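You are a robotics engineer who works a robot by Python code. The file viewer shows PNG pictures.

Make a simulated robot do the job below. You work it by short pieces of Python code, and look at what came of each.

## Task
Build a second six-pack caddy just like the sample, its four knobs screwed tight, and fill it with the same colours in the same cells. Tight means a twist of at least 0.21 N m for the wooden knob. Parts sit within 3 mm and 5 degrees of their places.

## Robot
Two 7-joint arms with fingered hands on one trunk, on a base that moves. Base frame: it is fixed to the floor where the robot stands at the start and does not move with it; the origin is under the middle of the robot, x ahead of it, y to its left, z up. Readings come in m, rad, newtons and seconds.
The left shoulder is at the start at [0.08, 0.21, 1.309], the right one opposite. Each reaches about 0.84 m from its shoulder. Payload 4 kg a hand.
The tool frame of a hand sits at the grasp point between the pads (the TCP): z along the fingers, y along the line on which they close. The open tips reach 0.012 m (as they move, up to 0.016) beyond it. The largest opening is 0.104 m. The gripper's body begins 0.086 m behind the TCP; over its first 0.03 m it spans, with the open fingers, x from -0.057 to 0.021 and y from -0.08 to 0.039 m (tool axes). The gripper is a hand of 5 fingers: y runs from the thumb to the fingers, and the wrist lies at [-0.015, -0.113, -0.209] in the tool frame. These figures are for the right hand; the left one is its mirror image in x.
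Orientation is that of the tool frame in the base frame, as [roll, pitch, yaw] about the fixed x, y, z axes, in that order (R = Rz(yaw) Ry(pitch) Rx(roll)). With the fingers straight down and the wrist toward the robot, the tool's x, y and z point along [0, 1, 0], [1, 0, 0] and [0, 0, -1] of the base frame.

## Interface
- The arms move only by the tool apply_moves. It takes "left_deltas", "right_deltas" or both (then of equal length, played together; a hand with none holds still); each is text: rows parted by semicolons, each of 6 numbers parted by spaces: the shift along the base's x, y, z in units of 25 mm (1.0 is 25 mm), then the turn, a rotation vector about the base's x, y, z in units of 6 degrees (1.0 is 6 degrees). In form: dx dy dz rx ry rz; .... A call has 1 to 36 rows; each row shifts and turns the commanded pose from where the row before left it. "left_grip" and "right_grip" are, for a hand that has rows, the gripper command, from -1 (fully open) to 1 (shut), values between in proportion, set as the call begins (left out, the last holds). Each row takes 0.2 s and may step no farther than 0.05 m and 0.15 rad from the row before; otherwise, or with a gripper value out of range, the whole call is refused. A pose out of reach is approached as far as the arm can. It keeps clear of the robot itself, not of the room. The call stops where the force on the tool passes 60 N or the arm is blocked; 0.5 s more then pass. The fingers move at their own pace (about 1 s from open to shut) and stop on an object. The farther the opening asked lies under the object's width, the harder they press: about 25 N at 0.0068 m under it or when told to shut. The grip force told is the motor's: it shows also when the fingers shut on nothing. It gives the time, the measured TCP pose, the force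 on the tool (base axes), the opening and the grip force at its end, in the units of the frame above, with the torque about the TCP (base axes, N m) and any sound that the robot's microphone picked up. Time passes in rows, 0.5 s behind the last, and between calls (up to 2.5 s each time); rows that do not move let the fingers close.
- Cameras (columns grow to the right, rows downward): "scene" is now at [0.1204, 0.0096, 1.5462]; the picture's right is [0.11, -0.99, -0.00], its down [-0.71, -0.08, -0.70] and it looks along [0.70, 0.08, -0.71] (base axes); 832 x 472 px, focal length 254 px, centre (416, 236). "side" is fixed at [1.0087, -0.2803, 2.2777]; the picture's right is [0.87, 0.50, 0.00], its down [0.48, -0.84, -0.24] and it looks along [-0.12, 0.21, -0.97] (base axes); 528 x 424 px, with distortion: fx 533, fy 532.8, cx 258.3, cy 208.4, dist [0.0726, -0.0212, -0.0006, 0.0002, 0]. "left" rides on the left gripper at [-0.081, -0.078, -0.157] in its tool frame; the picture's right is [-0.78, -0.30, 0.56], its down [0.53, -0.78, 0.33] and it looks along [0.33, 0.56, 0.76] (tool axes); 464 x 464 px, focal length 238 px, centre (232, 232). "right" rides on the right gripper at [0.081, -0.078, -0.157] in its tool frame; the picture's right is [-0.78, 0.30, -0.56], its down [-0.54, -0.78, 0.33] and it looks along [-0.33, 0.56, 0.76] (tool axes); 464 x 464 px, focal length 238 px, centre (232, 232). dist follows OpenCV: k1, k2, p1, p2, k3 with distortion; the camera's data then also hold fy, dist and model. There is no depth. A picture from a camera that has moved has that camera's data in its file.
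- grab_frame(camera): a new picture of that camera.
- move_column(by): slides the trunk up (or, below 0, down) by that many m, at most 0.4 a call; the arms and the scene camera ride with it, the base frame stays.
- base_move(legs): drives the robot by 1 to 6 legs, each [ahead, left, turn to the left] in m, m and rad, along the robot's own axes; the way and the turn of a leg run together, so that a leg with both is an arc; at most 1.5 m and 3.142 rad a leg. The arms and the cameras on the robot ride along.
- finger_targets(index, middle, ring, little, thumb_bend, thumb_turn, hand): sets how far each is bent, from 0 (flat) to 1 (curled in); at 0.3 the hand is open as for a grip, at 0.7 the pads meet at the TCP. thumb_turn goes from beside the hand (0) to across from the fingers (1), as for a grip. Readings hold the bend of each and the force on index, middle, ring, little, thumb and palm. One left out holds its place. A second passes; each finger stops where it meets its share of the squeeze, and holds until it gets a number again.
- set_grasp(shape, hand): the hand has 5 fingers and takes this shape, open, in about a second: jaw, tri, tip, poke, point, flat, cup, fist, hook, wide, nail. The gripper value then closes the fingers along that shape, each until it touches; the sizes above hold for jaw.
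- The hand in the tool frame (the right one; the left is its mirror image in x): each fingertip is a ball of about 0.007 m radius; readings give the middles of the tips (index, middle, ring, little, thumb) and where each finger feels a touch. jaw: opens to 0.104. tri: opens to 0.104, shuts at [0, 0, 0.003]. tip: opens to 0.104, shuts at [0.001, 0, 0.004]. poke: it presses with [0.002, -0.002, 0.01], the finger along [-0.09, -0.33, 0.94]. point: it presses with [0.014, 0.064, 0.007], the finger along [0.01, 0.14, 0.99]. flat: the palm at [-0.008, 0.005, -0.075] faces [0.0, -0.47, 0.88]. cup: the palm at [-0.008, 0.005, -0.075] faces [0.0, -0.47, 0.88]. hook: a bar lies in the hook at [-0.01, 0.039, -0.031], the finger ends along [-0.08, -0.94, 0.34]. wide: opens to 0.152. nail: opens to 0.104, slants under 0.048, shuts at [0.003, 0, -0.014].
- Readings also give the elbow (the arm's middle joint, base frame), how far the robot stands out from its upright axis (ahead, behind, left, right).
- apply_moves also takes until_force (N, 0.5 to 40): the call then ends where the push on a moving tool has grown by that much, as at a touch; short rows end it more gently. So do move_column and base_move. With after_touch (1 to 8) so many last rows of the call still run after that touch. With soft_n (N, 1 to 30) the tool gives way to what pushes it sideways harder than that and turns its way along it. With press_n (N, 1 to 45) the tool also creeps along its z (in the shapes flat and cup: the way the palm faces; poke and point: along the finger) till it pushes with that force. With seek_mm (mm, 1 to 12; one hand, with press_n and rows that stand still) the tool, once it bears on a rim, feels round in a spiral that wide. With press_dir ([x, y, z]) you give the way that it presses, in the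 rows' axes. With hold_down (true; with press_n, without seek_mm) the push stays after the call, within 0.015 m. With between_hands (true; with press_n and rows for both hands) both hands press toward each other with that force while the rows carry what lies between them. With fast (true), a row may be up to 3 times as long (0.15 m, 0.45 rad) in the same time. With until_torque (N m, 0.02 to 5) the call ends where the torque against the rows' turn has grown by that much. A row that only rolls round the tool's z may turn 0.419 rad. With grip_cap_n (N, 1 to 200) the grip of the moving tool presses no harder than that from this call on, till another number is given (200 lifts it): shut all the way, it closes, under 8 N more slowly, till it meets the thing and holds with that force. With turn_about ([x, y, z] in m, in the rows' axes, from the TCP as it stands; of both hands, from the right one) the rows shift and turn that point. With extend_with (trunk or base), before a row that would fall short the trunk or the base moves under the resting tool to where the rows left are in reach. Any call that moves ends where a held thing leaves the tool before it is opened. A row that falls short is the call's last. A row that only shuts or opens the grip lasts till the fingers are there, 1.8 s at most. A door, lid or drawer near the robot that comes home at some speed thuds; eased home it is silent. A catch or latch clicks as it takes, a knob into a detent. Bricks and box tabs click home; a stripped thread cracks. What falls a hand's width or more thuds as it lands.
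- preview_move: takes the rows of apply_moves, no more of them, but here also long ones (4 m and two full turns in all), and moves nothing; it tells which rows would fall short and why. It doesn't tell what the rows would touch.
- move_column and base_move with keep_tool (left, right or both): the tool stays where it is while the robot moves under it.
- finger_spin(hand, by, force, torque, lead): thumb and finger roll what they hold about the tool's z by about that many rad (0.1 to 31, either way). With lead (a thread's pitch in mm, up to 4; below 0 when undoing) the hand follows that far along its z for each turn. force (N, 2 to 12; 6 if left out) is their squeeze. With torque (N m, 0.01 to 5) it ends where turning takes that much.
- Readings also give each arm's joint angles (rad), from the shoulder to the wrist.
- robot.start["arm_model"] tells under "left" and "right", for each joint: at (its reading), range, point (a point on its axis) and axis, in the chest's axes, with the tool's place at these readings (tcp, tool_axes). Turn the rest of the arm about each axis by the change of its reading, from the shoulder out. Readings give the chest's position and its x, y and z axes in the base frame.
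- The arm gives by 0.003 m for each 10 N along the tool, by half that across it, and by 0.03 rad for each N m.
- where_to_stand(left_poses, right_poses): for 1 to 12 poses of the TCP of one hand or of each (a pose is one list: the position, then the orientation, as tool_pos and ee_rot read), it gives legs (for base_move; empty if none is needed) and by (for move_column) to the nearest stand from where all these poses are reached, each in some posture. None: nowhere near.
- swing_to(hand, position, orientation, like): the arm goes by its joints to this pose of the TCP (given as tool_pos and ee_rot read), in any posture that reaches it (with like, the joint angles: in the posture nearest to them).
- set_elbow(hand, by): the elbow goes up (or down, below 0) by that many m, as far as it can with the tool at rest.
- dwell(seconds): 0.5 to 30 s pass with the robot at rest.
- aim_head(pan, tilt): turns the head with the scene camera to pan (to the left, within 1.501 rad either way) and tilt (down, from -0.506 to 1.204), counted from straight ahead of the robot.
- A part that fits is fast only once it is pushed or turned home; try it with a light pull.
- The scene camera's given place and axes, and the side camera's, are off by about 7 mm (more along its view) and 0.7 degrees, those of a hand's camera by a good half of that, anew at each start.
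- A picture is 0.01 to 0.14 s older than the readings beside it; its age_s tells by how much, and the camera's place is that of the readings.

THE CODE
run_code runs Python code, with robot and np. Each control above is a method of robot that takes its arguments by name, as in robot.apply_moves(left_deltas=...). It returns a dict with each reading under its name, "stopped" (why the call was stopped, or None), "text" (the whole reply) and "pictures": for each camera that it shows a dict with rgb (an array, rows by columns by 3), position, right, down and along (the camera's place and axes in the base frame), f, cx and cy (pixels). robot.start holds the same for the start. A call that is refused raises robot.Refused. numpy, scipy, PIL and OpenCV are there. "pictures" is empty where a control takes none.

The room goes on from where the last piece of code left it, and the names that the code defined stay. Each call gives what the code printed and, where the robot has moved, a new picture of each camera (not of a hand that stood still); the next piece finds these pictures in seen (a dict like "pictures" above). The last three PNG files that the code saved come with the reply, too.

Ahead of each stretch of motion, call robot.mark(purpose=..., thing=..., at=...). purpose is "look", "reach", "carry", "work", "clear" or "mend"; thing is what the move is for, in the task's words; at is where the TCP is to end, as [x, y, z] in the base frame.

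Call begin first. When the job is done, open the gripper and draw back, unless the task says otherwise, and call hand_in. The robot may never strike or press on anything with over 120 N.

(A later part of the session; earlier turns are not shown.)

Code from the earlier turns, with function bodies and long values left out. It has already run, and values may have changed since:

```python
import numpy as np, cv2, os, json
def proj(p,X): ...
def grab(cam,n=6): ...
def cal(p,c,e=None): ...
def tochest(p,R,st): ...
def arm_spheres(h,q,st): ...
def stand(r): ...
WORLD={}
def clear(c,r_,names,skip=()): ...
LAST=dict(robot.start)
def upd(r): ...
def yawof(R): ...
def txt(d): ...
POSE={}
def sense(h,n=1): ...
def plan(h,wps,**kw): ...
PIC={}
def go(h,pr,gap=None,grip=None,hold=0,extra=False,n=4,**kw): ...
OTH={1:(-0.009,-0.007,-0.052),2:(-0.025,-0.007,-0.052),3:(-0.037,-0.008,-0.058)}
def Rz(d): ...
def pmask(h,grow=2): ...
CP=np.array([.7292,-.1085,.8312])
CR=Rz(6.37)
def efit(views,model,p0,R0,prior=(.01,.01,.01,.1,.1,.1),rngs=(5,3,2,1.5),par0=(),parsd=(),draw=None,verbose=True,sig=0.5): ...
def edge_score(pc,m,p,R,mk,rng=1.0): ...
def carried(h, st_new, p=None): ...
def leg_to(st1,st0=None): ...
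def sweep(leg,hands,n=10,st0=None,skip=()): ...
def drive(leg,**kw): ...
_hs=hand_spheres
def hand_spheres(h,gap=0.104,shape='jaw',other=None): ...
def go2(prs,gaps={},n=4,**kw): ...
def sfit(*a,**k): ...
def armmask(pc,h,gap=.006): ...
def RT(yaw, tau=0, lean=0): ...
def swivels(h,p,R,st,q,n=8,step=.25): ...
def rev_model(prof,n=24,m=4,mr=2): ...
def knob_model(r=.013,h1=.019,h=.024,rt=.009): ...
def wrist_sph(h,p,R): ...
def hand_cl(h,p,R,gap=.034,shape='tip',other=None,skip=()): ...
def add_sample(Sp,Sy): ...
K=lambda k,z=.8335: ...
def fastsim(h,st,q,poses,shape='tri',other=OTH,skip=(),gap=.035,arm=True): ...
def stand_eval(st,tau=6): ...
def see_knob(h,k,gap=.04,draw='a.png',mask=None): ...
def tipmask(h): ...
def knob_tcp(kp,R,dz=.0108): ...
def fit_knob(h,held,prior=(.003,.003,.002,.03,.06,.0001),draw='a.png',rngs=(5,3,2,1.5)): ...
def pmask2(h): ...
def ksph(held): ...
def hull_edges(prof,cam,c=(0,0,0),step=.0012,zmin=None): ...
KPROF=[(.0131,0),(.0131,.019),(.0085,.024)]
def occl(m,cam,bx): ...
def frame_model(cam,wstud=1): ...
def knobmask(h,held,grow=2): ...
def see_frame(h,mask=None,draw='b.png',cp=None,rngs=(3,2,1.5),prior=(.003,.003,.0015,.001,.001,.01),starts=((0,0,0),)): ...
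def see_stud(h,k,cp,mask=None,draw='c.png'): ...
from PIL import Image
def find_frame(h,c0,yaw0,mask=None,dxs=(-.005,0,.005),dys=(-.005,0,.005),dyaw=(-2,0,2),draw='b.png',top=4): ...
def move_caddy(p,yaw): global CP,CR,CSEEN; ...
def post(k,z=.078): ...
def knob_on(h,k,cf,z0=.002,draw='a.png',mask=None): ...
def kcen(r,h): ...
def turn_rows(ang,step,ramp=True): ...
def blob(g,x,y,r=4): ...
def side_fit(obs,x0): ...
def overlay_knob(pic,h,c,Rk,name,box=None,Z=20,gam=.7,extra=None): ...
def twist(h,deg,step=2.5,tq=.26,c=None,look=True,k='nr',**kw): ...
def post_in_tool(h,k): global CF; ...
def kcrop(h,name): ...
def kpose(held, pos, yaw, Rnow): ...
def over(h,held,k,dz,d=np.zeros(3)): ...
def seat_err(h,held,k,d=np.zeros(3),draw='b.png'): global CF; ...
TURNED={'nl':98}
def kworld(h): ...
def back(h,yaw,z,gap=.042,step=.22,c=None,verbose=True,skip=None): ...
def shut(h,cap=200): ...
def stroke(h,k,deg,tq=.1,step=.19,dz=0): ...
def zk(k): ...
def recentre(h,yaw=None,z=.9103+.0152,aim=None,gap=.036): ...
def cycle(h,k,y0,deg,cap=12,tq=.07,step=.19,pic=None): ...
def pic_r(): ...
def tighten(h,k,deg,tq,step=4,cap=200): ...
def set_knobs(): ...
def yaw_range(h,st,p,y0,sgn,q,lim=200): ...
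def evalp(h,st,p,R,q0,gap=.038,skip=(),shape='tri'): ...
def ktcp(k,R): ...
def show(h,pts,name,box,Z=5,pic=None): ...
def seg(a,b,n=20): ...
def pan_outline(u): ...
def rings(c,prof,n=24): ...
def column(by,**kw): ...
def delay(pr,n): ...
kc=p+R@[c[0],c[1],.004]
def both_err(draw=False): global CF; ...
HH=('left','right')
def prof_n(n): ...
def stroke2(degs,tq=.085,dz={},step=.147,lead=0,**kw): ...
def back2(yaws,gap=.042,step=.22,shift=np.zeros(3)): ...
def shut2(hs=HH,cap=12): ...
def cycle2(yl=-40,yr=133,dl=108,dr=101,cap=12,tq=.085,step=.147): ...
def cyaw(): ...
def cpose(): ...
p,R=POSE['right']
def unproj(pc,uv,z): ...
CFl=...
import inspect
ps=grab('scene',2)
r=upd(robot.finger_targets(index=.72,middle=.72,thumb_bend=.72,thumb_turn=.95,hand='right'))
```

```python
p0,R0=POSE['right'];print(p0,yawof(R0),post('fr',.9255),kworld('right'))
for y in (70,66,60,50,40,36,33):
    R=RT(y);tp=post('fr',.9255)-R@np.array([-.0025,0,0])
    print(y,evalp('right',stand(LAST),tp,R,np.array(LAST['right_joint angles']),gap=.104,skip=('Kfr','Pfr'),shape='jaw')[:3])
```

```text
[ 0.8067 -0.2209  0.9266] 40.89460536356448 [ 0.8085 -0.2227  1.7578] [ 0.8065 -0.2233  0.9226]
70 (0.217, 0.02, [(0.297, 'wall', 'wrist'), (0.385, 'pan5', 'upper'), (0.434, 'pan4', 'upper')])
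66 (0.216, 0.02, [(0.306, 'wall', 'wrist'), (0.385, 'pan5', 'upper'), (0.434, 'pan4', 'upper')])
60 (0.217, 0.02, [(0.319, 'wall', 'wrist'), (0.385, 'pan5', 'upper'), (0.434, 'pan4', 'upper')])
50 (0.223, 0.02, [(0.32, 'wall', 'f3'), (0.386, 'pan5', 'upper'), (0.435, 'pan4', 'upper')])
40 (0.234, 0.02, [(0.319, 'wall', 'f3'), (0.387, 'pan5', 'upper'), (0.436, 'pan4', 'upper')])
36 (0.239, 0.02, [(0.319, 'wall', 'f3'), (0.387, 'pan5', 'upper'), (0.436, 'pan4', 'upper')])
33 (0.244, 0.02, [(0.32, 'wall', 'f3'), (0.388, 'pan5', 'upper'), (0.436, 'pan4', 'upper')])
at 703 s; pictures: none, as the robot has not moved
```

```python
KF=np.array([.8065,-.2228,.9255])
for y in (70,66,60,50,40,36,33):
    R=RT(y);tp=KF-R@np.array([-.0025,0,0])
    print(y,evalp('right',stand(LAST),tp,R,np.array(LAST['right_joint angles']),gap=.104,skip=('Kfr','Pfr'),shape='jaw')[:3])
    print('    ',evalp('right',stand(LAST),tp,R,np.array(LAST['right_joint angles']),gap=.02,skip=('Kfr','Pfr'),shape='jaw')[2])
```

```text
70 (0.0, 0.73, [(0.024, 'sl5', 'f0'), (0.031, 'd1', 'f0'), (0.038, 'sl6', 'th')])
     [(0.005, 'sl6', 'f1'), (0.024, 'sl5', 'f0'), (0.043, 'sl3', 'f1')]
66 (0.0, 0.7, [(0.024, 'sl5', 'f0'), (0.034, 'd1', 'f0'), (0.036, 'sl6', 'th')])
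     [(0.005, 'sl6', 'f1'), (0.024, 'sl5', 'f0'), (0.043, 'sl3', 'f1')]
60 (0.0, 0.67, [(0.026, 'sl5', 'f0'), (0.033, 'sl6', 'th'), (0.039, 'd1', 'f0')])
     [(0.005, 'sl6', 'f1'), (0.024, 'sl5', 'f0'), (0.043, 'sl3', 'f1')]
50 (0.0, 0.62, [(0.027, 'sl6', 'th'), (0.03, 'sl5', 'f0'), (0.044, 'pan5', 'cam')])
     [(0.005, 'sl6', 'th'), (0.024, 'sl5', 'f0'), (0.043, 'sl3', 'f1')]
40 (0.0, 0.58, [(0.02, 'sl6', 'th'), (0.03, 'pan5', 'cam'), (0.035, 'sl5', 'f0')])
     [(0.005, 'sl6', 'th'), (0.024, 'sl5', 'f0'), (0.03, 'pan5', 'cam')]
36 (0.0, 0.56, [(0.017, 'sl6', 'th'), (0.024, 'pan5', 'cam'), (0.036, 'ears', 'th')])
     [(0.005, 'sl6', 'th'), (0.024, 'pan5', 'cam'), (0.024, 'sl5', 'f0')]
33 (0.0, 0.55, [(0.014, 'sl6', 'th'), (0.021, 'pan5', 'cam'), (0.034, 'ears', 'th')])
     [(0.005, 'sl6', 'th'), (0.021, 'pan5', 'cam'), (0.024, 'sl5', 'f0')]
at 703 s; pictures: none, as the robot has not moved
```

```python
robot.mark(purpose='reach',thing='far right knob',at=[float(x) for x in KF])
r=upd(robot.set_grasp(shape='jaw',hand='right'));POSE.clear();sense('right',2)
R=RT(64);tp=KF-R@np.array([-.0028,0,0])
r=go('right',plan('right',[(tp,R)],v=.01,w=.14,acc=1),gap=.04)
print(r['right_fingertips'])
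PIC['left']=sense('left',3)
overlay_knob(PIC['right'],'right',np.array([KF[0],KF[1],.9103]),np.eye(3),'k.png')
```

```text
t 705.3 stop None right [ 0.8044 -0.2226  0.9262] yaw 63.95 z [ 0.0033 -0.0023 -1.    ] F [-0.4, 0.0, -0.5] T [0.04, -0.02, 0.02] gap 0.0421 gf 0.0
  cam-pose [ 0.8034 -0.2224  0.9271] yaw 64.03 err mm [-0.6 -0.9  1.6] rot [-0.002  -0.0018  0.0005]
[[0.0058, 0.0269, 0.0035], [-0.0104, 0.0282, 0.004], [-0.0273, 0.0282, 0.0009], [-0.0434, 0.0302, -0.0116], [-0.0002, -0.0301, 0.003]]
at 705 s; pictures: scene, right, side, k.png
```

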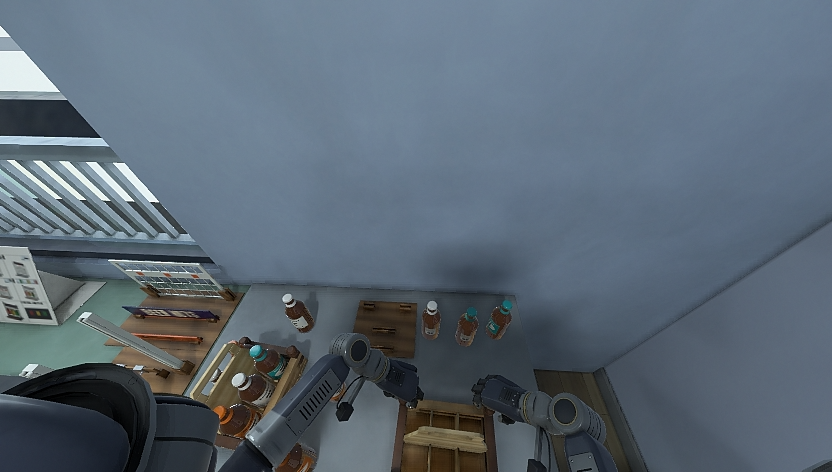

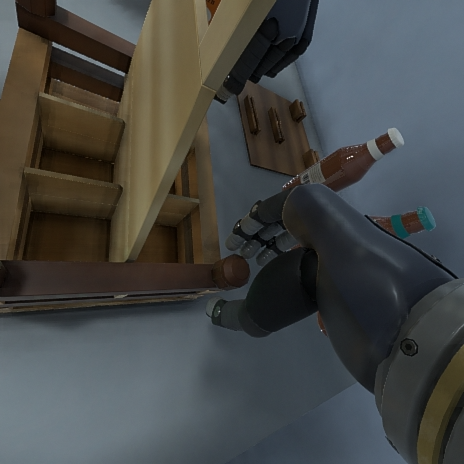

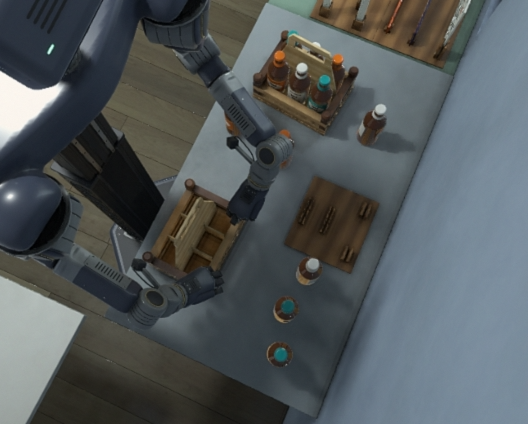

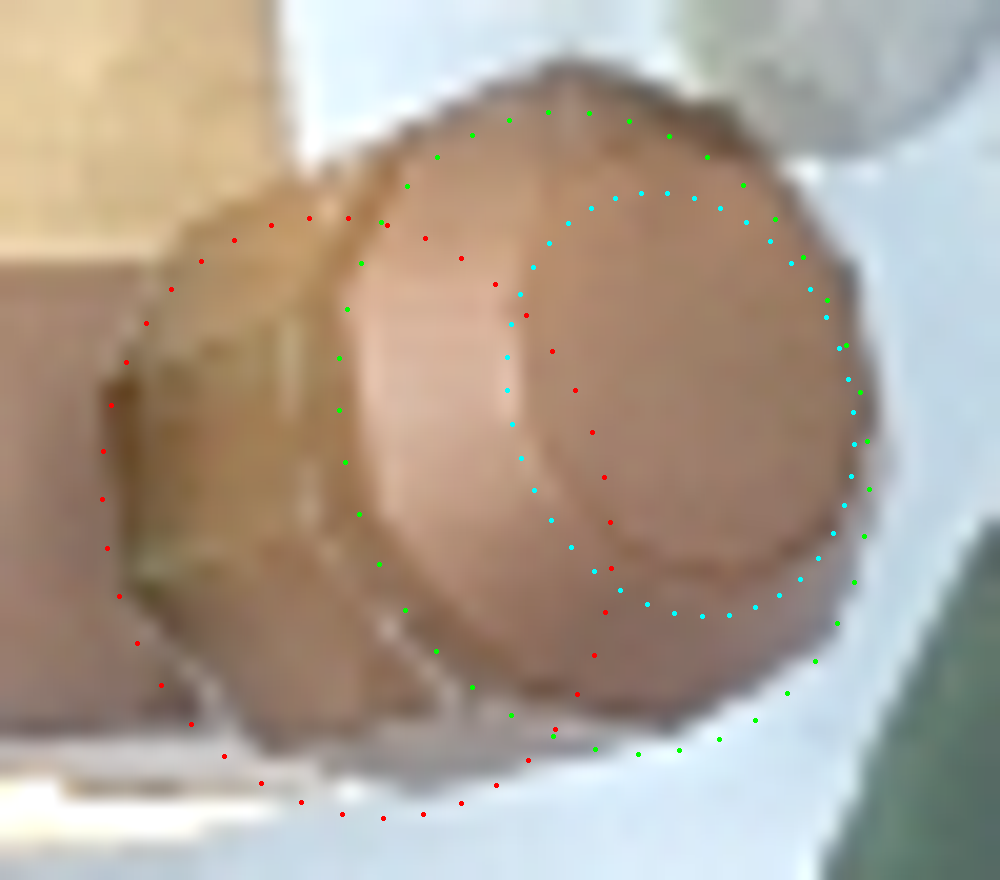

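```python
pc=cal(PIC['right'],'right');c=np.array([KF[0],KF[1],.9103]);u0=proj(pc,(c+[0,0,.012])[None])[0];x0,y0=int(u0[0]-25),int(u0[1]-22)
def zz(X,Y): return np.array([X/20+x0-.5,Y/20+y0-.5])
print(KPROF)
ct=proj(pc,(c+[0,0,KPROF[2][1]])[None])[0]
kc=unproj(pc,ct+np.array([13,-40])/20,.9103+KPROF[2][1]);kc=np.ravel(kc);print(kc)
p,R=POSE['right'];print('in tool mm',R.T@(kc-p)*1e3)
for X,Y in ((570,55),(740,105),(857,265),(845,635),(675,730)):
    w=np.ravel(unproj(pc,zz(X,Y),.9103+KPROF[1][1]))-kc;a=np.degrees(np.arctan2(w[1],w[0]))-3.3;print(np.round(np.hypot(w[0],w[1]),4),round(a,1),round(a%36,1))
for X,Y in ((100,385),(122,590),(268,755),(185,220)):
    w=np.ravel(unproj(pc,zz(X,Y),.9103))-kc;a=np.degrees(np.arctan2(w[1],w[0]))-3.3;print(np.round(np.hypot(w[0],w[1]),4),round(a,1),round(a%36,1))
overlay_knob(PIC['right'],'right',np.array([kc[0],kc[1],.9103]),np.eye(3),'k.png')
```

```text
[(0.0131, 0), (0.0131, 0.019), (0.0085, 0.024)]
Traceback (most recent call last):
  File "code276", line 5, in <module>
    kc=unproj(pc,ct+np.array([13,-40])/20,.9103+KPROF[2][1]);kc=np.ravel(kc);print(kc)
  File "code264", line 5, in unproj
    d=(np.array(pc['right'])*((uv[:,0]-pc['cx'])/pc['f'])[:,None]+np.array(pc['down'])*((uv[:,1]-pc['cy'])/pc['f'])[:,None]+np.array(pc['along']));t=(z-pc['position'][2])/d[:,2];return pc['position']+d*t[:,None]
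                               ~~^^^^^
IndexError: too many indices for array: array is 1-dimensional, but 2 were indexed
at 705 s; pictures: none, as the robot has not moved
```

```python
def unp(pc,uv,z): return unproj(pc,np.array(uv,float)[None],z)[0]
kc=unp(pc,ct+np.array([13,-40])/20,.9103+KPROF[2][1]);print(kc)
p,R=POSE['right'];print('in tool mm',R.T@(kc-p)*1e3)
for X,Y in ((570,55),(740,105),(857,265),(845,635),(675,730)):
    w=unp(pc,zz(X,Y),.9103+KPROF[1][1])-kc;a=np.degrees(np.arctan2(w[1],w[0]))-3.3;print(np.round(np.hypot(w[0],w[1]),4),round(a,1),round(a%36,1))
for X,Y in ((100,385),(122,590),(268,755),(185,220)):
    w=unp(pc,zz(X,Y),.9103)-kc;a=np.degrees(np.arctan2(w[1],w[0]))-3.3;print(np.round(np.hypot(w[0],w[1]),4),round(a,1),round(a%36,1))
overlay_knob(PIC['right'],'right',np.array([kc[0],kc[1],.9103]),np.eye(3),'k.png')
```

```text
[ 0.8073 -0.2211  0.9343]
in tool mm [-3.0035  2.8806 -7.1745]
0.014 93.1 21.1
0.0144 57.1 21.1
0.0139 21.8 21.8
0.0141 -47.4 24.6
0.0138 -88.8 19.2
0.0142 163.5 19.5
0.0142 -160.9 19.1
0.0137 -121.0 23.0
0.0142 127.4 19.4
at 705 s; pictures: k.png
```

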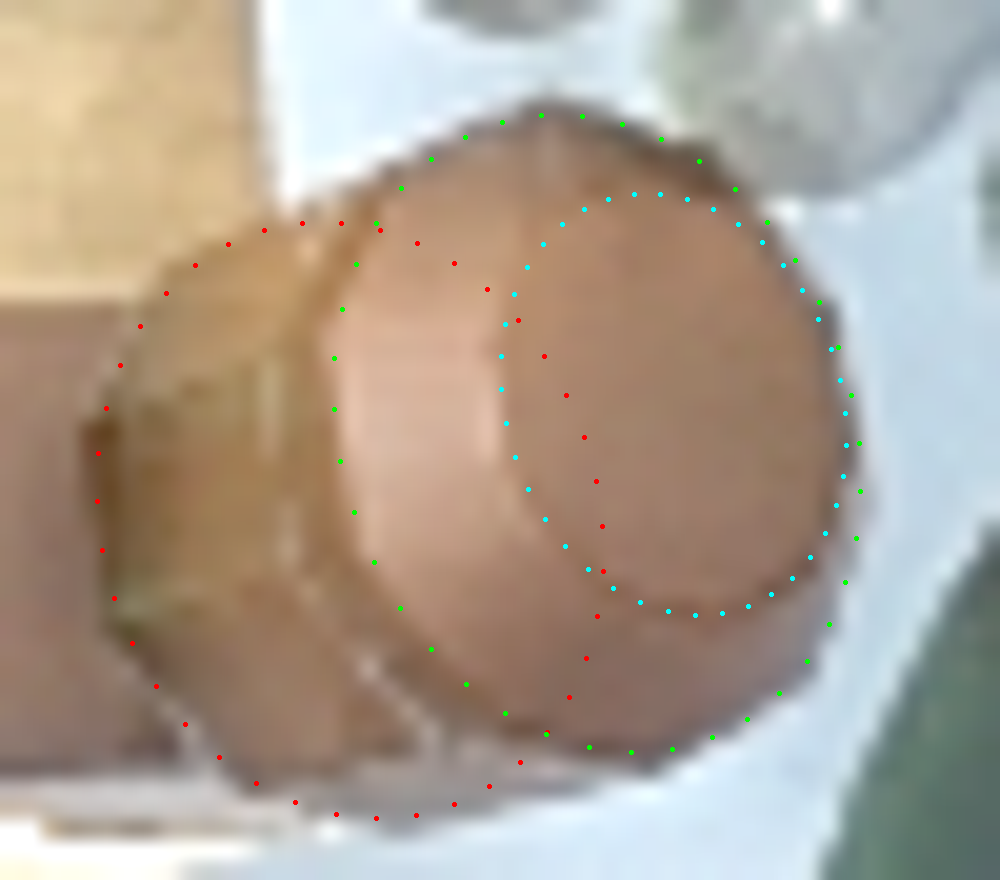

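```python
PH1=21.0
robot.mark(purpose='work',thing='far right knob',at=[float(x) for x in POSE['right'][0]])
ta=kc-POSE['right'][0];ta[2]=0;y0=yawof(POSE['right'][1])
d=np.vstack([np.zeros((1,6)),turn_rows(np.radians(-30),np.radians(4),ramp=False)])
r=upd(robot.apply_moves(right_deltas=txt(d),right_grip=1,grip_cap_n=200,until_torque=.30,turn_about=[float(x) for x in ta]));POSE.clear()
for h in HH: PIC[h]=sense(h,4)
print(r['text'][:1700]);print('turned',y0-yawof(POSE['right'][1]),kcen(r,'right'))
```

```text
t: 708.9
left_tool_pos: [0.7967, -0.0015, 0.9264]
left_ee_rot: [3.132, 0.004, -0.099]
left_ft_force: [0.3, -2.3, 0.5]
left_torque: [-0.01, 0.02, -0.05]
left_finger_gap: 0.0201
left_grip_force: 12.0
left_shape: tri
left_bend: [0.62, 0.63, 1.0, 1.0, 0.62, 1.0]
left_finger forces: [7.3, 5.4, 0.1, 0.0, 10.0, 0.0]
left_fingertips: [[-0.0076, 0.0181, 0.0032], [0.0092, 0.0166, 0.004], [0.0259, -0.0047, -0.0654], [0.0373, -0.005, -0.0714], [0.0006, -0.0167, 0.0017]]
left_touch: [[-0.0075, 0.0135, 0.0029], [0.007, 0.0132, 0.0039], -, -, [-0.0012, -0.0118, 0.0015]]
left_joint angles: [-1.234, -0.304, 0.792, 1.583, 0.885, -1.248, -1.475]
left_elbow: [0.5473, 0.2251, 1.1729]
right_tool_pos: [0.8033, -0.2173, 0.9256]
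right_ee_rot: [-3.141, -0.006, 2.171]
right_ft_force: [-1.6, 3.7, 0.6]
right_torque: [0.06, -0.12, 0.2]
right_finger_gap: 0.017
right_grip_force: 25.5
right_shape: jaw
right_bend: [0.66, 0.61, 0.68, 0.67, 0.62, 1.0]
right_finger forces: [13.6, 12.3, 0.0, 0.0, 19.5, 0.0]
right_fingertips: [[0.0062, 0.0132, 0.0028], [-0.0106, 0.0189, 0.0048], [-0.0271, 0.0101, -0.0009], [-0.0426, 0.013, -0.0119], [-0.0001, -0.0148, 0.0021]]
right_touch: [[0.003, 0.0099, 0.0026], [-0.0097, 0.0155, 0.0041], -, -, [-0.0019, -0.0107, 0.0014]]
right_joint angles: [-0.017, -0.614, 0.061, 1.82, 0.578, -0.724, -0.916]
right_elbow: [0.4304, -0.2971, 1.2232]
right joints allow a turn about the tool's z of: [0.349, -2.094]
trunk travel left (down, up): [-0.832, 0.008]
robot x, y, heading: [0.5307, -0.0817, 0.045]
stands out: [0.348, 0.27, 0.371, 0.28]
chest position: [0.5304, -0.0797, 1.4567]
chest axes: [[0.9989, 0.0478, -0.0007], [-0.0478, 0.9989, -0.0004], [0.0007, 0.0004, 1.0]]
head pan, tilt: [0.
turned 29.795730368816592 (array([-0.0071,  0.0015,  0.    ]), np.float64(0.017748147575688673))
at 709 s; pictures: scene, right, side
```

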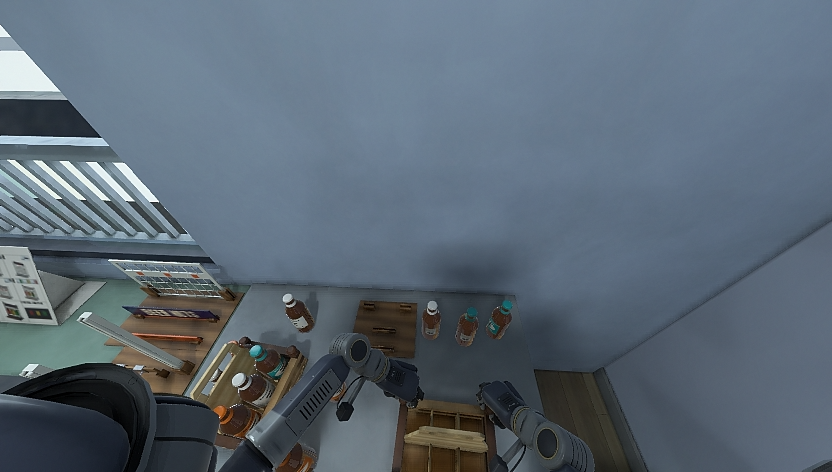

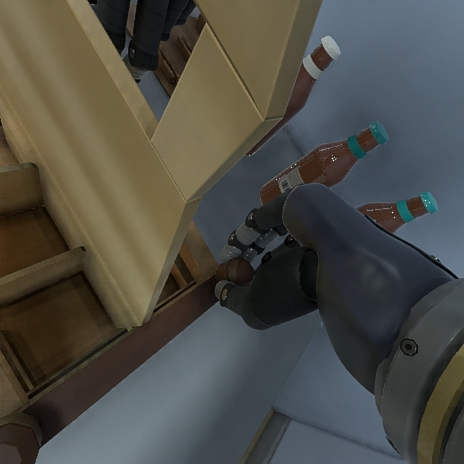

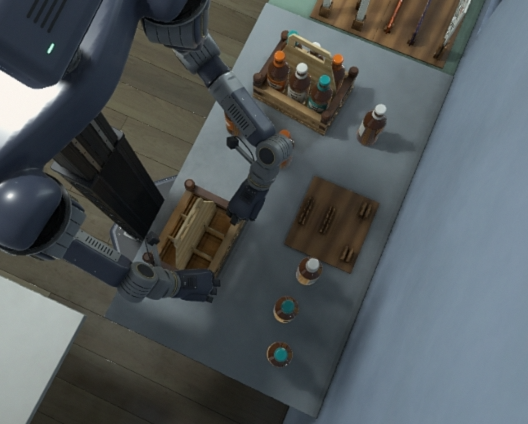

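```python
kc2=kworld('right');print(kc2)
overlay_knob(PIC['right'],'right',np.array([kc2[0],kc2[1],.9103]),np.eye(3),'k.png')
pc=cal(PIC['left'],'left');u=proj(pc,np.array([[kc2[0],kc2[1],.925]]))[0];print(u)
im=np.asarray(PIC['left']['rgb']).astype(float)[int(u[1])-30:int(u[1])+30,int(u[0])-30:int(u[0])+30]
Image.fromarray(np.clip(255*(im/np.percentile(im,90))**.7*.9,0,255).astype(np.uint8)).resize((900,900),Image.BICUBIC).save('l.png')
```

```text
[ 0.8083 -0.2242  0.9229]
[166.5336 146.0773]
at 709 s; pictures: k.png, l.png
```

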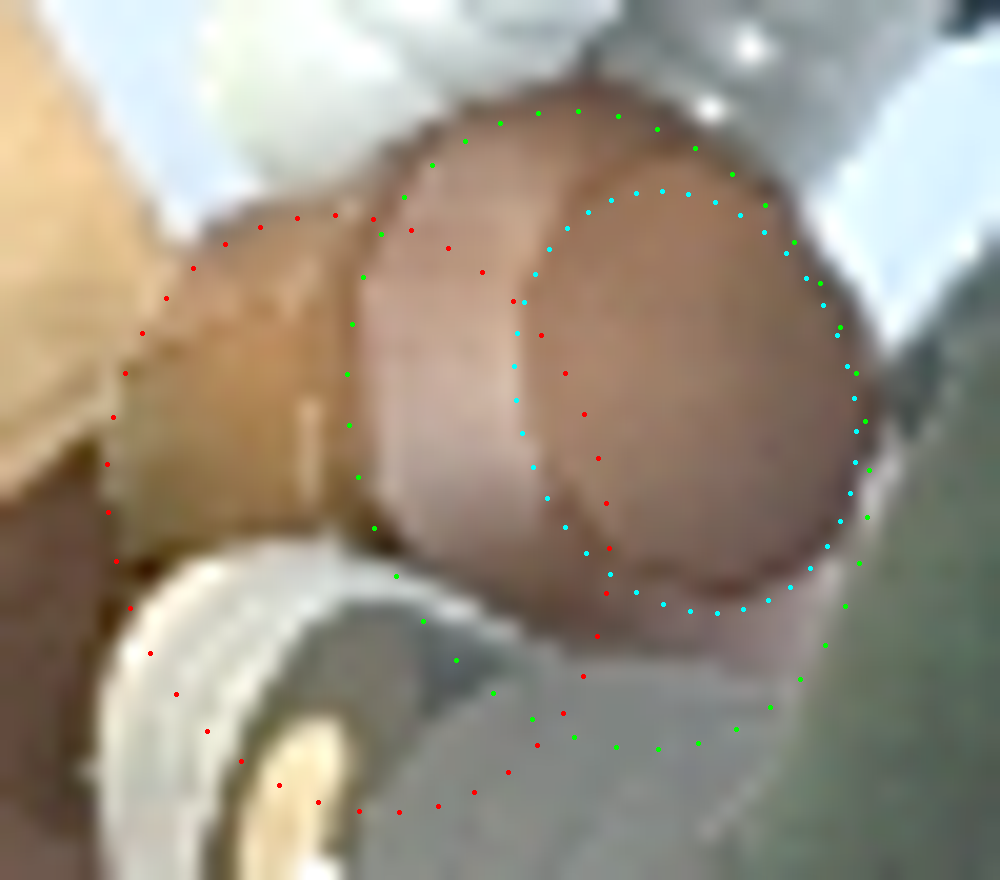

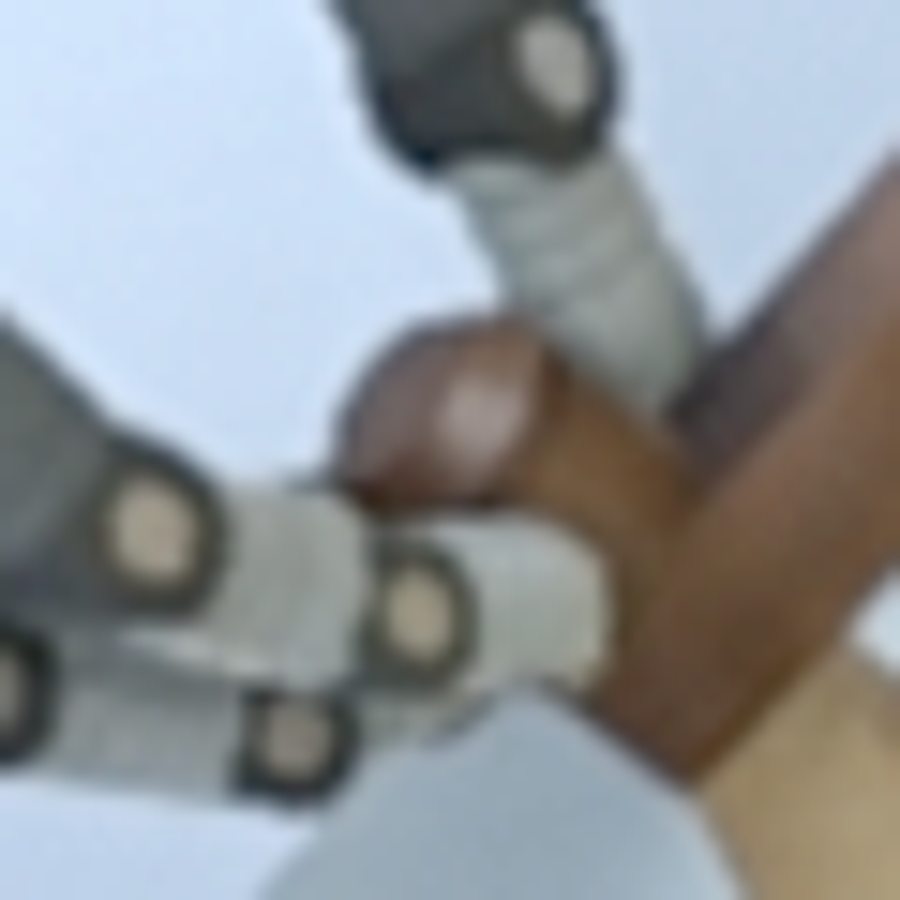

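```python
pc=cal(PIC['right'],'right');c=np.array([kc2[0],kc2[1],.9103]);u0=proj(pc,(c+[0,0,.012])[None])[0];x0,y0=int(u0[0]-25),int(u0[1]-22)
ct=proj(pc,(c+[0,0,.024])[None])[0];kc3=unp(pc,ct+np.array([10,-25])/20,.9343);print(kc3)
for X,Y in ((590,72),(462,105),(775,170),(880,370)):
    w=unp(pc,zz(X,Y),.9103+KPROF[1][1])-kc3;a=np.degrees(np.arctan2(w[1],w[0]))-3.3;print(np.round(np.hypot(w[0],w[1]),4),round(a,1),round(a%36,1))
for X,Y in ((115,385),(118,575),(200,235)):
    w=unp(pc,zz(X,Y),.9103)-kc3;a=np.degrees(np.arctan2(w[1],w[0]))-3.3;print(np.round(np.hypot(w[0],w[1]),4),round(a,1),round(a%36,1))
pr_=sense('right',16);im=np.asarray(pr_['rgb']).astype(float)[y0:y0+44,x0:x0+50]
Image.fromarray(np.clip(255*(im/np.percentile(im,75))**1.0*.8,0,255).astype(np.uint8)).resize((1000,880),Image.LANCZOS).save('k.png')
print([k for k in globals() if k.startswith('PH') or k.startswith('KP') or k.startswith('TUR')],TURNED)
```

```text
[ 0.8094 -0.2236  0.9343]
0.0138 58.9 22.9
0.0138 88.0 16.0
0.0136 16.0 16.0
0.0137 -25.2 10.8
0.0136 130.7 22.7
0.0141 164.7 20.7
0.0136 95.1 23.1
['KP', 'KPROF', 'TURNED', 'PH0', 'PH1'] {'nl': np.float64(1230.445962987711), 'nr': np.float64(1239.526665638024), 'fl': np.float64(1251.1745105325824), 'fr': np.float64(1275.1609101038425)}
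at 709 s; pictures: k.png
```

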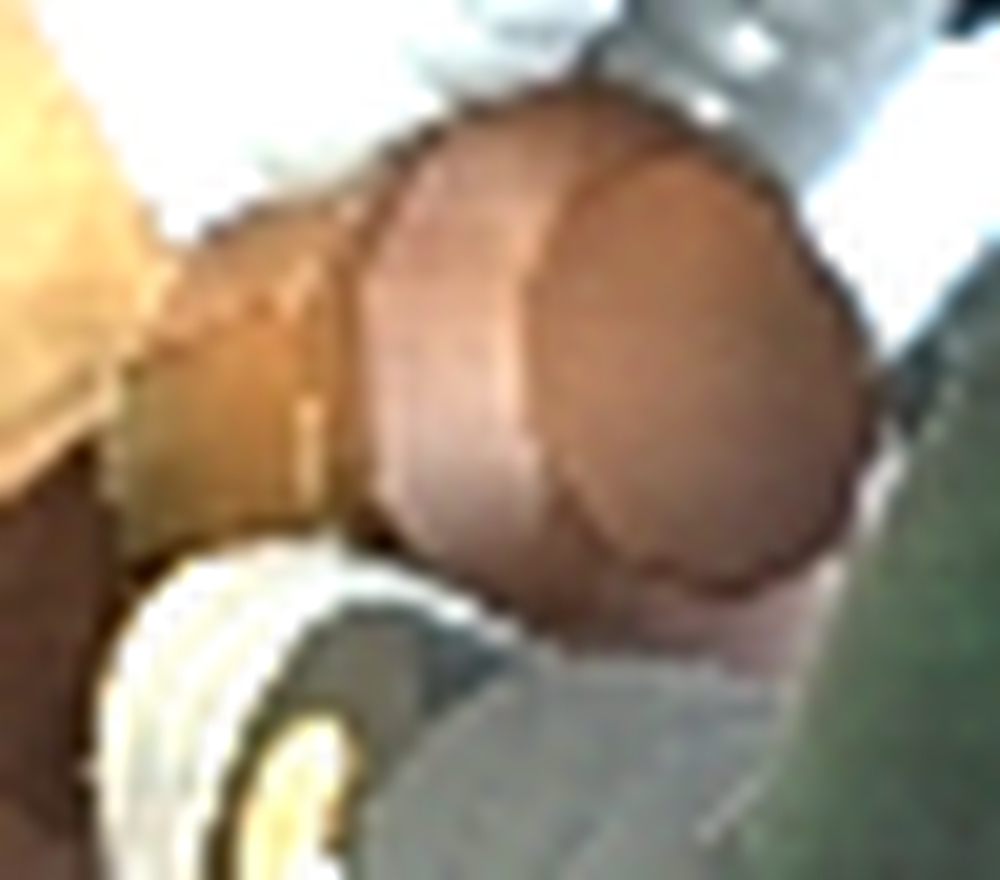

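```python
p,R=POSE['right'];th=R@np.array([-.0019,-.0107,0])
for dy in (0,6,10,13):
    Q=Rz(-dy);tp=p+th-Q@th
    print(dy,evalp('right',stand(LAST),tp,Q@R,np.array(LAST['right_joint angles']),gap=.02,skip=('Kfr','Pfr','sl6'),shape='jaw')[:3])
c_,r_,n_=hand_spheres('right',.02,'jaw',OTH);print([(np.round(c,3),x) for c,x,n in zip(c_,r_,n_) if n=='cam'])
print({k:WORLD[k] for k in WORLD if k.startswith('pan')})
```

```text
0 (0.0, 0.54, [(0.024, 'pan5', 'cam'), (0.025, 'sl5', 'f0'), (0.037, 'pan1', 'th')])
6 (0.0, 0.52, [(0.017, 'pan5', 'cam'), (0.025, 'sl5', 'f0'), (0.035, 'pan1', 'th')])
10 (0.0, 0.5, [(0.014, 'pan5', 'cam'), (0.025, 'sl5', 'f0'), (0.034, 'pan1', 'th')])
13 (0.0, 0.49, [(0.011, 'pan5', 'cam'), (0.025, 'sl5', 'f0'), (0.033, 'pan1', 'th')])
[(array([ 0.085, -0.085, -0.166]), np.float64(0.021))]
{'pan0': ('box', array([ 0.7254, -0.1174,  0.8798]), np.float64(0.05759586531581288), array([0.0035, 0.0985, 0.0475])), 'pan1': ('box', array([ 0.7254, -0.1174,  0.9398]), np.float64(0.05759586531581288), array([0.0035, 0.094 , 0.0125])), 'pan2': ('box', array([ 0.7254, -0.1174,  0.9648]), np.float64(0.05759586531581288), array([0.0035, 0.087 , 0.0125])), 'pan3': ('box', array([ 0.7254, -0.1174,  0.9898]), np.float64(0.05759586531581288), array([0.0035, 0.079 , 0.0125])), 'pan4': ('box', array([ 0.7254, -0.1174,  1.0148]), np.float64(0.05759586531581288), array([0.0035, 0.072 , 0.0125])), 'pan5': ('box', array([ 0.7254, -0.1174,  1.0548]), np.float64(0.05759586531581288), array([0.0035, 0.0635, 0.0275]))}
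at 709 s; pictures: none, as the robot has not moved
```

```python
robot.mark(purpose='work',thing='far right knob',at=[float(x) for x in POSE['right'][0]])
y0=yawof(POSE['right'][1]);ta=th.copy();ta[2]=0
d=turn_rows(np.radians(-9),np.radians(3),ramp=False);print(d)
r=upd(robot.apply_moves(right_deltas=txt(d),until_torque=.12,turn_about=[float(x) for x in ta]));POSE.clear()
for h in HH: PIC[h]=sense(h,4)
print(r['text'][:1400]);c=kcen(r,'right')[0];print('turned',y0-yawof(POSE['right'][1]),c,'T knob',r['right_torque'][2]-np.cross(POSE['right'][1]@c,r['right_ft_force'])[2])
kc2=kworld('right');overlay_knob(PIC['right'],'right',np.array([kc2[0],kc2[1],.9103]),np.eye(3),'k.png')
```

```text
[[ 0.   0.   0.   0.   0.  -0.5]
 [ 0.   0.   0.   0.   0.  -0.5]
 [ 0.   0.   0.   0.   0.  -0.5]]
t: 709.8
left_tool_pos: [0.7957, -0.002, 0.9264]
left_ee_rot: [3.13, 0.002, -0.099]
left_ft_force: [2.2, -3.9, 0.9]
left_torque: [-0.05, -0.02, -0.02]
left_finger_gap: 0.0196
left_grip_force: 12.3
left_shape: tri
left_bend: [0.61, 0.62, 1.0, 1.0, 0.62, 1.0]
left_finger forces: [7.9, 6.2, 0.0, 0.0, 9.2, 0.0]
left_fingertips: [[-0.0084, 0.0184, 0.004], [0.0092, 0.0166, 0.004], [0.0259, -0.0047, -0.0654], [0.0373, -0.005, -0.0714], [0.0006, -0.0167, 0.0017]]
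left_touch: [[-0.0072, 0.0139, 0.0039], [0.0071, 0.0126, 0.0034], -, -, [-0.0009, -0.0125, 0.0018]]
left_joint angles: [-1.234, -0.304, 0.792, 1.583, 0.887, -1.248, -1.475]
left_elbow: [0.5473, 0.2251, 1.1729]
right_tool_pos: [0.8035, -0.2171, 0.9254]
right_ee_rot: [-3.138, -0.007, 2.018]
right_ft_force: [-2.5, 5.2, 0.1]
right_torque: [0.04, -0.12, 0.33]
right_finger_gap: 0.0176
right_grip_force: 25.3
right_shape: jaw
right_bend: [0.67, 0.6, 0.68, 0.67, 0.62, 1.0]
right_finger forces: [13.6, 13.7, 0.0, 0.0, 21.2, 0.0]
right_fingertips: [[0.0062, 0.0132, 0.0028], [-0.0102, 0.0204, 0.0034], [-0.0271, 0.0101, -0.0009], [-0.0426, 0.013, -0.0119], [-0.0034, -0.0148, 0.0019]]
right_touch: [[0.0028, 0.0095, 0.0031], [-0.0095, 0.0158, 0.0042], -, -, [-0.003, -0.0106, 0.0011]]
right_joint angles: [0.101, -0.648, -0.031, 1.831, 0.454, -0.651, -0.768]
right_elbow: [0.4226, -0.275, 1.2269]
right joints allow a turn about the tool's z of: 
turned 8.686633239566806 [-0.0083  0.0025  0.    ] T knob 0.31559559882219107
at 710 s; pictures: scene, right, side, k.png
```

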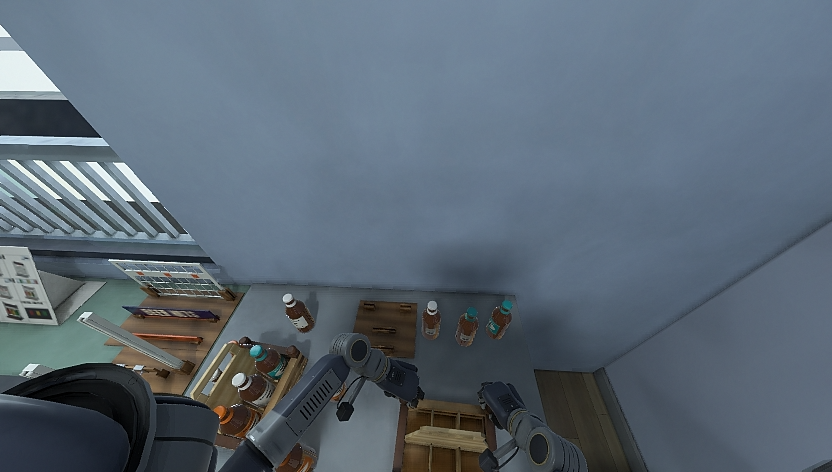

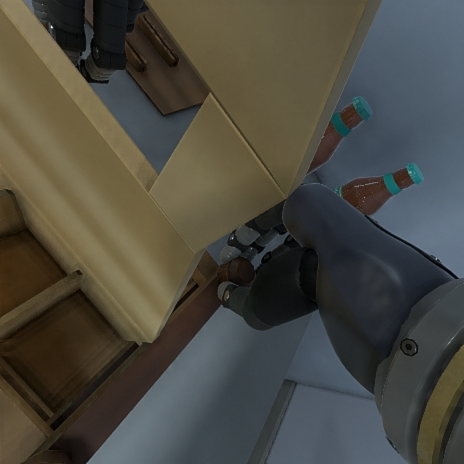

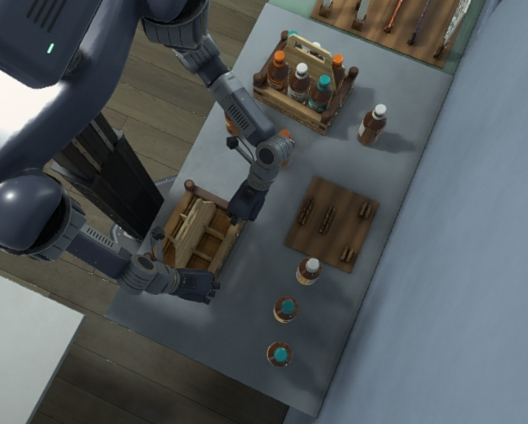

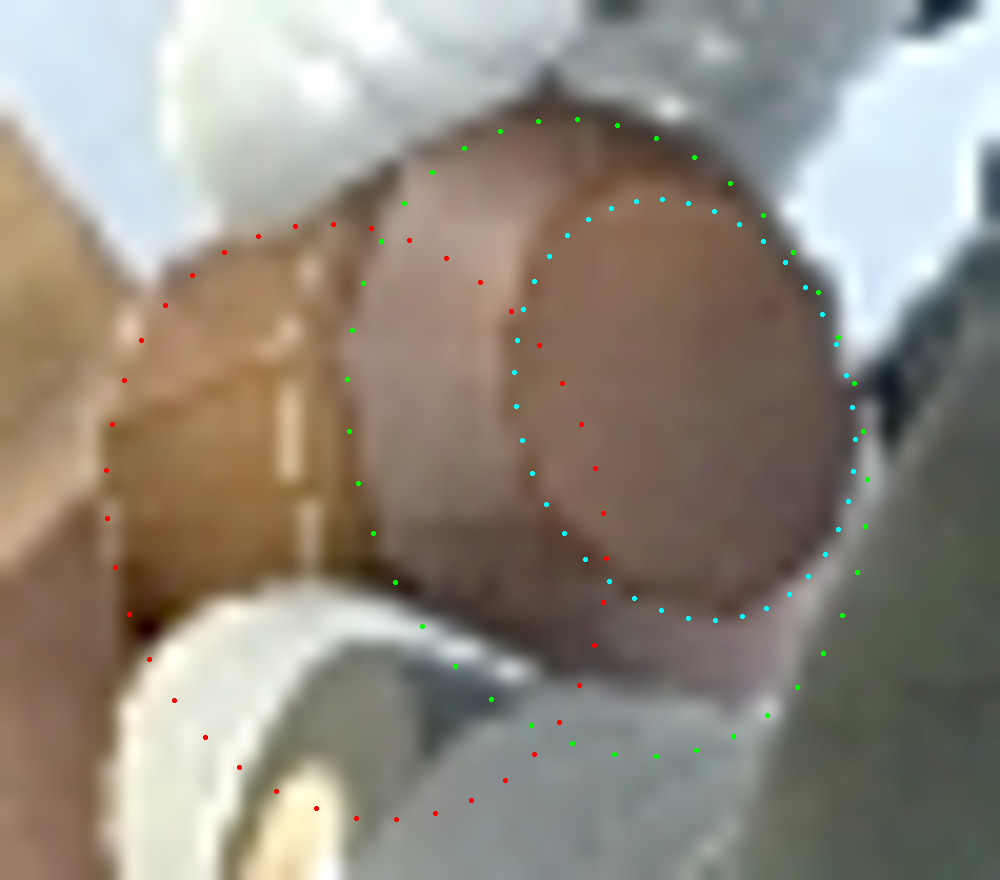

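```python
for k in ['sl%d'%i for i in range(8)]+['d1','d2','ears','Kfr','W1','O1','rack','sample','samplepan','samplepan2','wall','snack']:
    w=WORLD[k]
    if w[0]=='box' and (k[0] in 'sd' and not k.startswith('sam') and k!='snack' or k=='ears'): print(k,np.round(CR.T@(np.array(w[1])-CP),4),round(np.degrees(w[2])-3.3,1),np.round(w[3],4))
    else: print(k,w)
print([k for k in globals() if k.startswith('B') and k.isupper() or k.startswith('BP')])
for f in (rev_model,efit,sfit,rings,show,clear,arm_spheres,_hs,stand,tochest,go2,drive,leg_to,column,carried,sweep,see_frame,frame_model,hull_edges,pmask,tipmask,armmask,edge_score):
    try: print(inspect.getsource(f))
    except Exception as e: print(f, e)
```

```text
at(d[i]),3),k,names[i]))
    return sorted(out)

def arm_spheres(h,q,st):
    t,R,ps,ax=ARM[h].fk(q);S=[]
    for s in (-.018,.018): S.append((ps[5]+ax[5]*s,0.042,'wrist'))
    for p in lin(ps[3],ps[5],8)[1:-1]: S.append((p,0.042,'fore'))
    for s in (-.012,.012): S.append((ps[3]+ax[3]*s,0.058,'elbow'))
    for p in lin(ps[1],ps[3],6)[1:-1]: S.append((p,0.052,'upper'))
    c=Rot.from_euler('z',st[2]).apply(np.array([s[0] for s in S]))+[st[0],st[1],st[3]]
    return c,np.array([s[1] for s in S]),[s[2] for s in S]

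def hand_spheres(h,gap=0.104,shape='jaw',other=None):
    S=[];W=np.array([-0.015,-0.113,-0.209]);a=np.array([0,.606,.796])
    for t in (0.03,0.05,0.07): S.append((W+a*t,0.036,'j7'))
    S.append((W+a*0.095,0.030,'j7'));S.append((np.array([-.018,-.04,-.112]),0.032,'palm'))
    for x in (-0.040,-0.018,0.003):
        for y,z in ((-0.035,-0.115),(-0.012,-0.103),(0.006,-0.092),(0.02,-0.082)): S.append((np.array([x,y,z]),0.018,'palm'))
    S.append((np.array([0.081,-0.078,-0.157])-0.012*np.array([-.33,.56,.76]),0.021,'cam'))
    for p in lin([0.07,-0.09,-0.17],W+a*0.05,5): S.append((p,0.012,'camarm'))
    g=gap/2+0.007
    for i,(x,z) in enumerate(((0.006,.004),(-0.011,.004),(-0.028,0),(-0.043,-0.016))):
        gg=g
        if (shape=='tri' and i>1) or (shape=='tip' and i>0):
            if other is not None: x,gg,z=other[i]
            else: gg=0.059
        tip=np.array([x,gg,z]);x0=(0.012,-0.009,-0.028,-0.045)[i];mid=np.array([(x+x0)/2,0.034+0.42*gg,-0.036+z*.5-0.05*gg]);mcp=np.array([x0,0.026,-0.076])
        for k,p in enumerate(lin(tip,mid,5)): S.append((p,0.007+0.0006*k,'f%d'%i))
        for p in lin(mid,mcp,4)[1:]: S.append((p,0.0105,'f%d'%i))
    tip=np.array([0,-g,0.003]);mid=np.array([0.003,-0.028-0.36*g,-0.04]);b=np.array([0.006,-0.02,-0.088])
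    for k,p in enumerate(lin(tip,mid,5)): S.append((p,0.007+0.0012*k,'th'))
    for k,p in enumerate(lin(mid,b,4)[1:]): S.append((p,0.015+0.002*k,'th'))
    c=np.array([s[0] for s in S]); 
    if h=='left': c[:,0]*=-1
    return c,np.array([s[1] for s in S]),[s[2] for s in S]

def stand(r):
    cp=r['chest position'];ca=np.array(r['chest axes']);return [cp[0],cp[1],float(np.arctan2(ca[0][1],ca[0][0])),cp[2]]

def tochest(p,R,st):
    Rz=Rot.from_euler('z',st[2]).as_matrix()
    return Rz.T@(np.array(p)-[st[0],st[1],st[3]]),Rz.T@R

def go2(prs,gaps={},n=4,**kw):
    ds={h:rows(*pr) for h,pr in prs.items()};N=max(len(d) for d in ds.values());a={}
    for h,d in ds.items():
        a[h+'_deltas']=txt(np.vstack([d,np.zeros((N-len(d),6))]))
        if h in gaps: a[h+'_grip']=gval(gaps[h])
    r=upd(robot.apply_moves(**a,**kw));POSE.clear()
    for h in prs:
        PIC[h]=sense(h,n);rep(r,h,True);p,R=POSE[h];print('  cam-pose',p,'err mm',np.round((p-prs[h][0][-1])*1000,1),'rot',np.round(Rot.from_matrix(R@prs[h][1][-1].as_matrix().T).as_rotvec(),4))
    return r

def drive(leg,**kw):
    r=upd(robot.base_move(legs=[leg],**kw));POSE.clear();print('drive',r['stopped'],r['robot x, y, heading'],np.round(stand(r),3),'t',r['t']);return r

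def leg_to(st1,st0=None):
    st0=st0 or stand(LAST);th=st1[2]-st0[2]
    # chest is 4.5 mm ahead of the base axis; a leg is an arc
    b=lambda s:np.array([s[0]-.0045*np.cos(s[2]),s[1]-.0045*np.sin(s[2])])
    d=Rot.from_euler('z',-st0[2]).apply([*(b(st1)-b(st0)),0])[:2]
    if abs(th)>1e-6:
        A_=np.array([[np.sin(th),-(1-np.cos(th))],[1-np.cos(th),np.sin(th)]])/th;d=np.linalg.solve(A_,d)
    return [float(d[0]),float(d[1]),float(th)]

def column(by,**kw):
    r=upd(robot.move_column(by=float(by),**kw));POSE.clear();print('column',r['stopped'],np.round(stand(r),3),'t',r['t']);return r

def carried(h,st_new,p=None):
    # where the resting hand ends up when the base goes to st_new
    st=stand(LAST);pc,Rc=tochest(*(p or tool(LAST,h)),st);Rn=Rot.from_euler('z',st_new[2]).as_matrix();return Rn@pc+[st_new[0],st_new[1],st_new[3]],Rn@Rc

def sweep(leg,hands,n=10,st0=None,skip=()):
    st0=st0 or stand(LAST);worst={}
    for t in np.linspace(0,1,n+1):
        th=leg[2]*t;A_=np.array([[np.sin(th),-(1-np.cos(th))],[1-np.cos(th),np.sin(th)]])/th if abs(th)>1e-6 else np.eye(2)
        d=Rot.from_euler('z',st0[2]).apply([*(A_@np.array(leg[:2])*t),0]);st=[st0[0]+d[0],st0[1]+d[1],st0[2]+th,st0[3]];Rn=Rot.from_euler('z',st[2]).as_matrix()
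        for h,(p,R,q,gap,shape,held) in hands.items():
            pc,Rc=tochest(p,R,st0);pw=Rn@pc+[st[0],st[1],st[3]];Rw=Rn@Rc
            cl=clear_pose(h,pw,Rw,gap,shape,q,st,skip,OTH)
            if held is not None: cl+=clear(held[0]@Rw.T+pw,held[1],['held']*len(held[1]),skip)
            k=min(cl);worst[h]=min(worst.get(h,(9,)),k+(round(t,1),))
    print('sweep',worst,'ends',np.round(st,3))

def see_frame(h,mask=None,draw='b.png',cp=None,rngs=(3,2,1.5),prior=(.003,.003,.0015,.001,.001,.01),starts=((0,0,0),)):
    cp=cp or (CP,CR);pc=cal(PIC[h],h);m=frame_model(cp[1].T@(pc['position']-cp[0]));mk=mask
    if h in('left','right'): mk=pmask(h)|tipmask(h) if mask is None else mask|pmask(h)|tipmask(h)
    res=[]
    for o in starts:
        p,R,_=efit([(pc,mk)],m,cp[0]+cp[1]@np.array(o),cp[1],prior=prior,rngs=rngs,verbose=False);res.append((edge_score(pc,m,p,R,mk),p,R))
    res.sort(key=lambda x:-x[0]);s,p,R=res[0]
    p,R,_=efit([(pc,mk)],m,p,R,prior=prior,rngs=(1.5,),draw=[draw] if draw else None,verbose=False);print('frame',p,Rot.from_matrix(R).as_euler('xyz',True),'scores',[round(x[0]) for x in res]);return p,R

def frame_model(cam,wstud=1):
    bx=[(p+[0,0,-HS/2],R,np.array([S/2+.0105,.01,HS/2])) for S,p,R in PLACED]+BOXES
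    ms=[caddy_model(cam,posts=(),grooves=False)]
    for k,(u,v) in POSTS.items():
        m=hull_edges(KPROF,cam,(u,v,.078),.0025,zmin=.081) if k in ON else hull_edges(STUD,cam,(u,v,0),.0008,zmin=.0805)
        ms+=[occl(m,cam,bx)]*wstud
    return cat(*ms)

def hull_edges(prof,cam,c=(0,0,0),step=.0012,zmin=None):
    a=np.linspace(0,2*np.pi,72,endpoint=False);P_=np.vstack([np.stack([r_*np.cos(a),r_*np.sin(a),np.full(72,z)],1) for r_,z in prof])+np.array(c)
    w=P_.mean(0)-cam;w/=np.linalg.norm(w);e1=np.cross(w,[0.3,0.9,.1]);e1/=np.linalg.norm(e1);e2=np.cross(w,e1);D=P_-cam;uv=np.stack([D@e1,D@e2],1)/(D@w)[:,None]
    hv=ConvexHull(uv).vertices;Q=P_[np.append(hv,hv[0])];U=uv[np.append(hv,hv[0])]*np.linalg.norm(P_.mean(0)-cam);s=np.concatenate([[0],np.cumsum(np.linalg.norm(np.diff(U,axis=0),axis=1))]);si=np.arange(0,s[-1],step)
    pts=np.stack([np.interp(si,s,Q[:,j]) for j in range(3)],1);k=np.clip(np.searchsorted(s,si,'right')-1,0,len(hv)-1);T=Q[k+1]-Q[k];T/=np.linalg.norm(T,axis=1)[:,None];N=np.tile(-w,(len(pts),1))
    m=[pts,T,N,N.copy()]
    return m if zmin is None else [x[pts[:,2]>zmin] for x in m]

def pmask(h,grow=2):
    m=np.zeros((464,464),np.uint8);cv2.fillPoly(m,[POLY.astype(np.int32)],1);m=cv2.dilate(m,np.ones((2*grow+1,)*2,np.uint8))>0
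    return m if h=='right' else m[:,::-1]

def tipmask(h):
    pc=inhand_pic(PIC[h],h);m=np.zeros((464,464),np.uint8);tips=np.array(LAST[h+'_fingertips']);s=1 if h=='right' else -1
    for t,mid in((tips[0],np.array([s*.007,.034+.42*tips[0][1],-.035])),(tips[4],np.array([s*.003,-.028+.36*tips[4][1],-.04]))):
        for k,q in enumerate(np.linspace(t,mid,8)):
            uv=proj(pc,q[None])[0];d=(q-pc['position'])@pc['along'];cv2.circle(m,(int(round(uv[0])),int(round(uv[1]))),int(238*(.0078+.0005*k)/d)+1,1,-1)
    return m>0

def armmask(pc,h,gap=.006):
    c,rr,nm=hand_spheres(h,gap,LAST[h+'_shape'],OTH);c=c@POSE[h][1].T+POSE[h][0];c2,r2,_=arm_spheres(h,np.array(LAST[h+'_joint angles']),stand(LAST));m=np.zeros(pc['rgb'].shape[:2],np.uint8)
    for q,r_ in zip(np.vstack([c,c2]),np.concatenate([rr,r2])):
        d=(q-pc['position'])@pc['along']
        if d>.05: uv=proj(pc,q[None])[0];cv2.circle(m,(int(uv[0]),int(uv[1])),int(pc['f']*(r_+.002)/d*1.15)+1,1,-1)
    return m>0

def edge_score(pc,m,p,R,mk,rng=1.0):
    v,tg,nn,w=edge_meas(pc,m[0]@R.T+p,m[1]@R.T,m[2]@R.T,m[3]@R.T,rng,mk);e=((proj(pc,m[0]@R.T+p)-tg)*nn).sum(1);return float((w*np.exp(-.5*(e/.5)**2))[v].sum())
at 710 s; pictures: none, as the robot has not moved
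```

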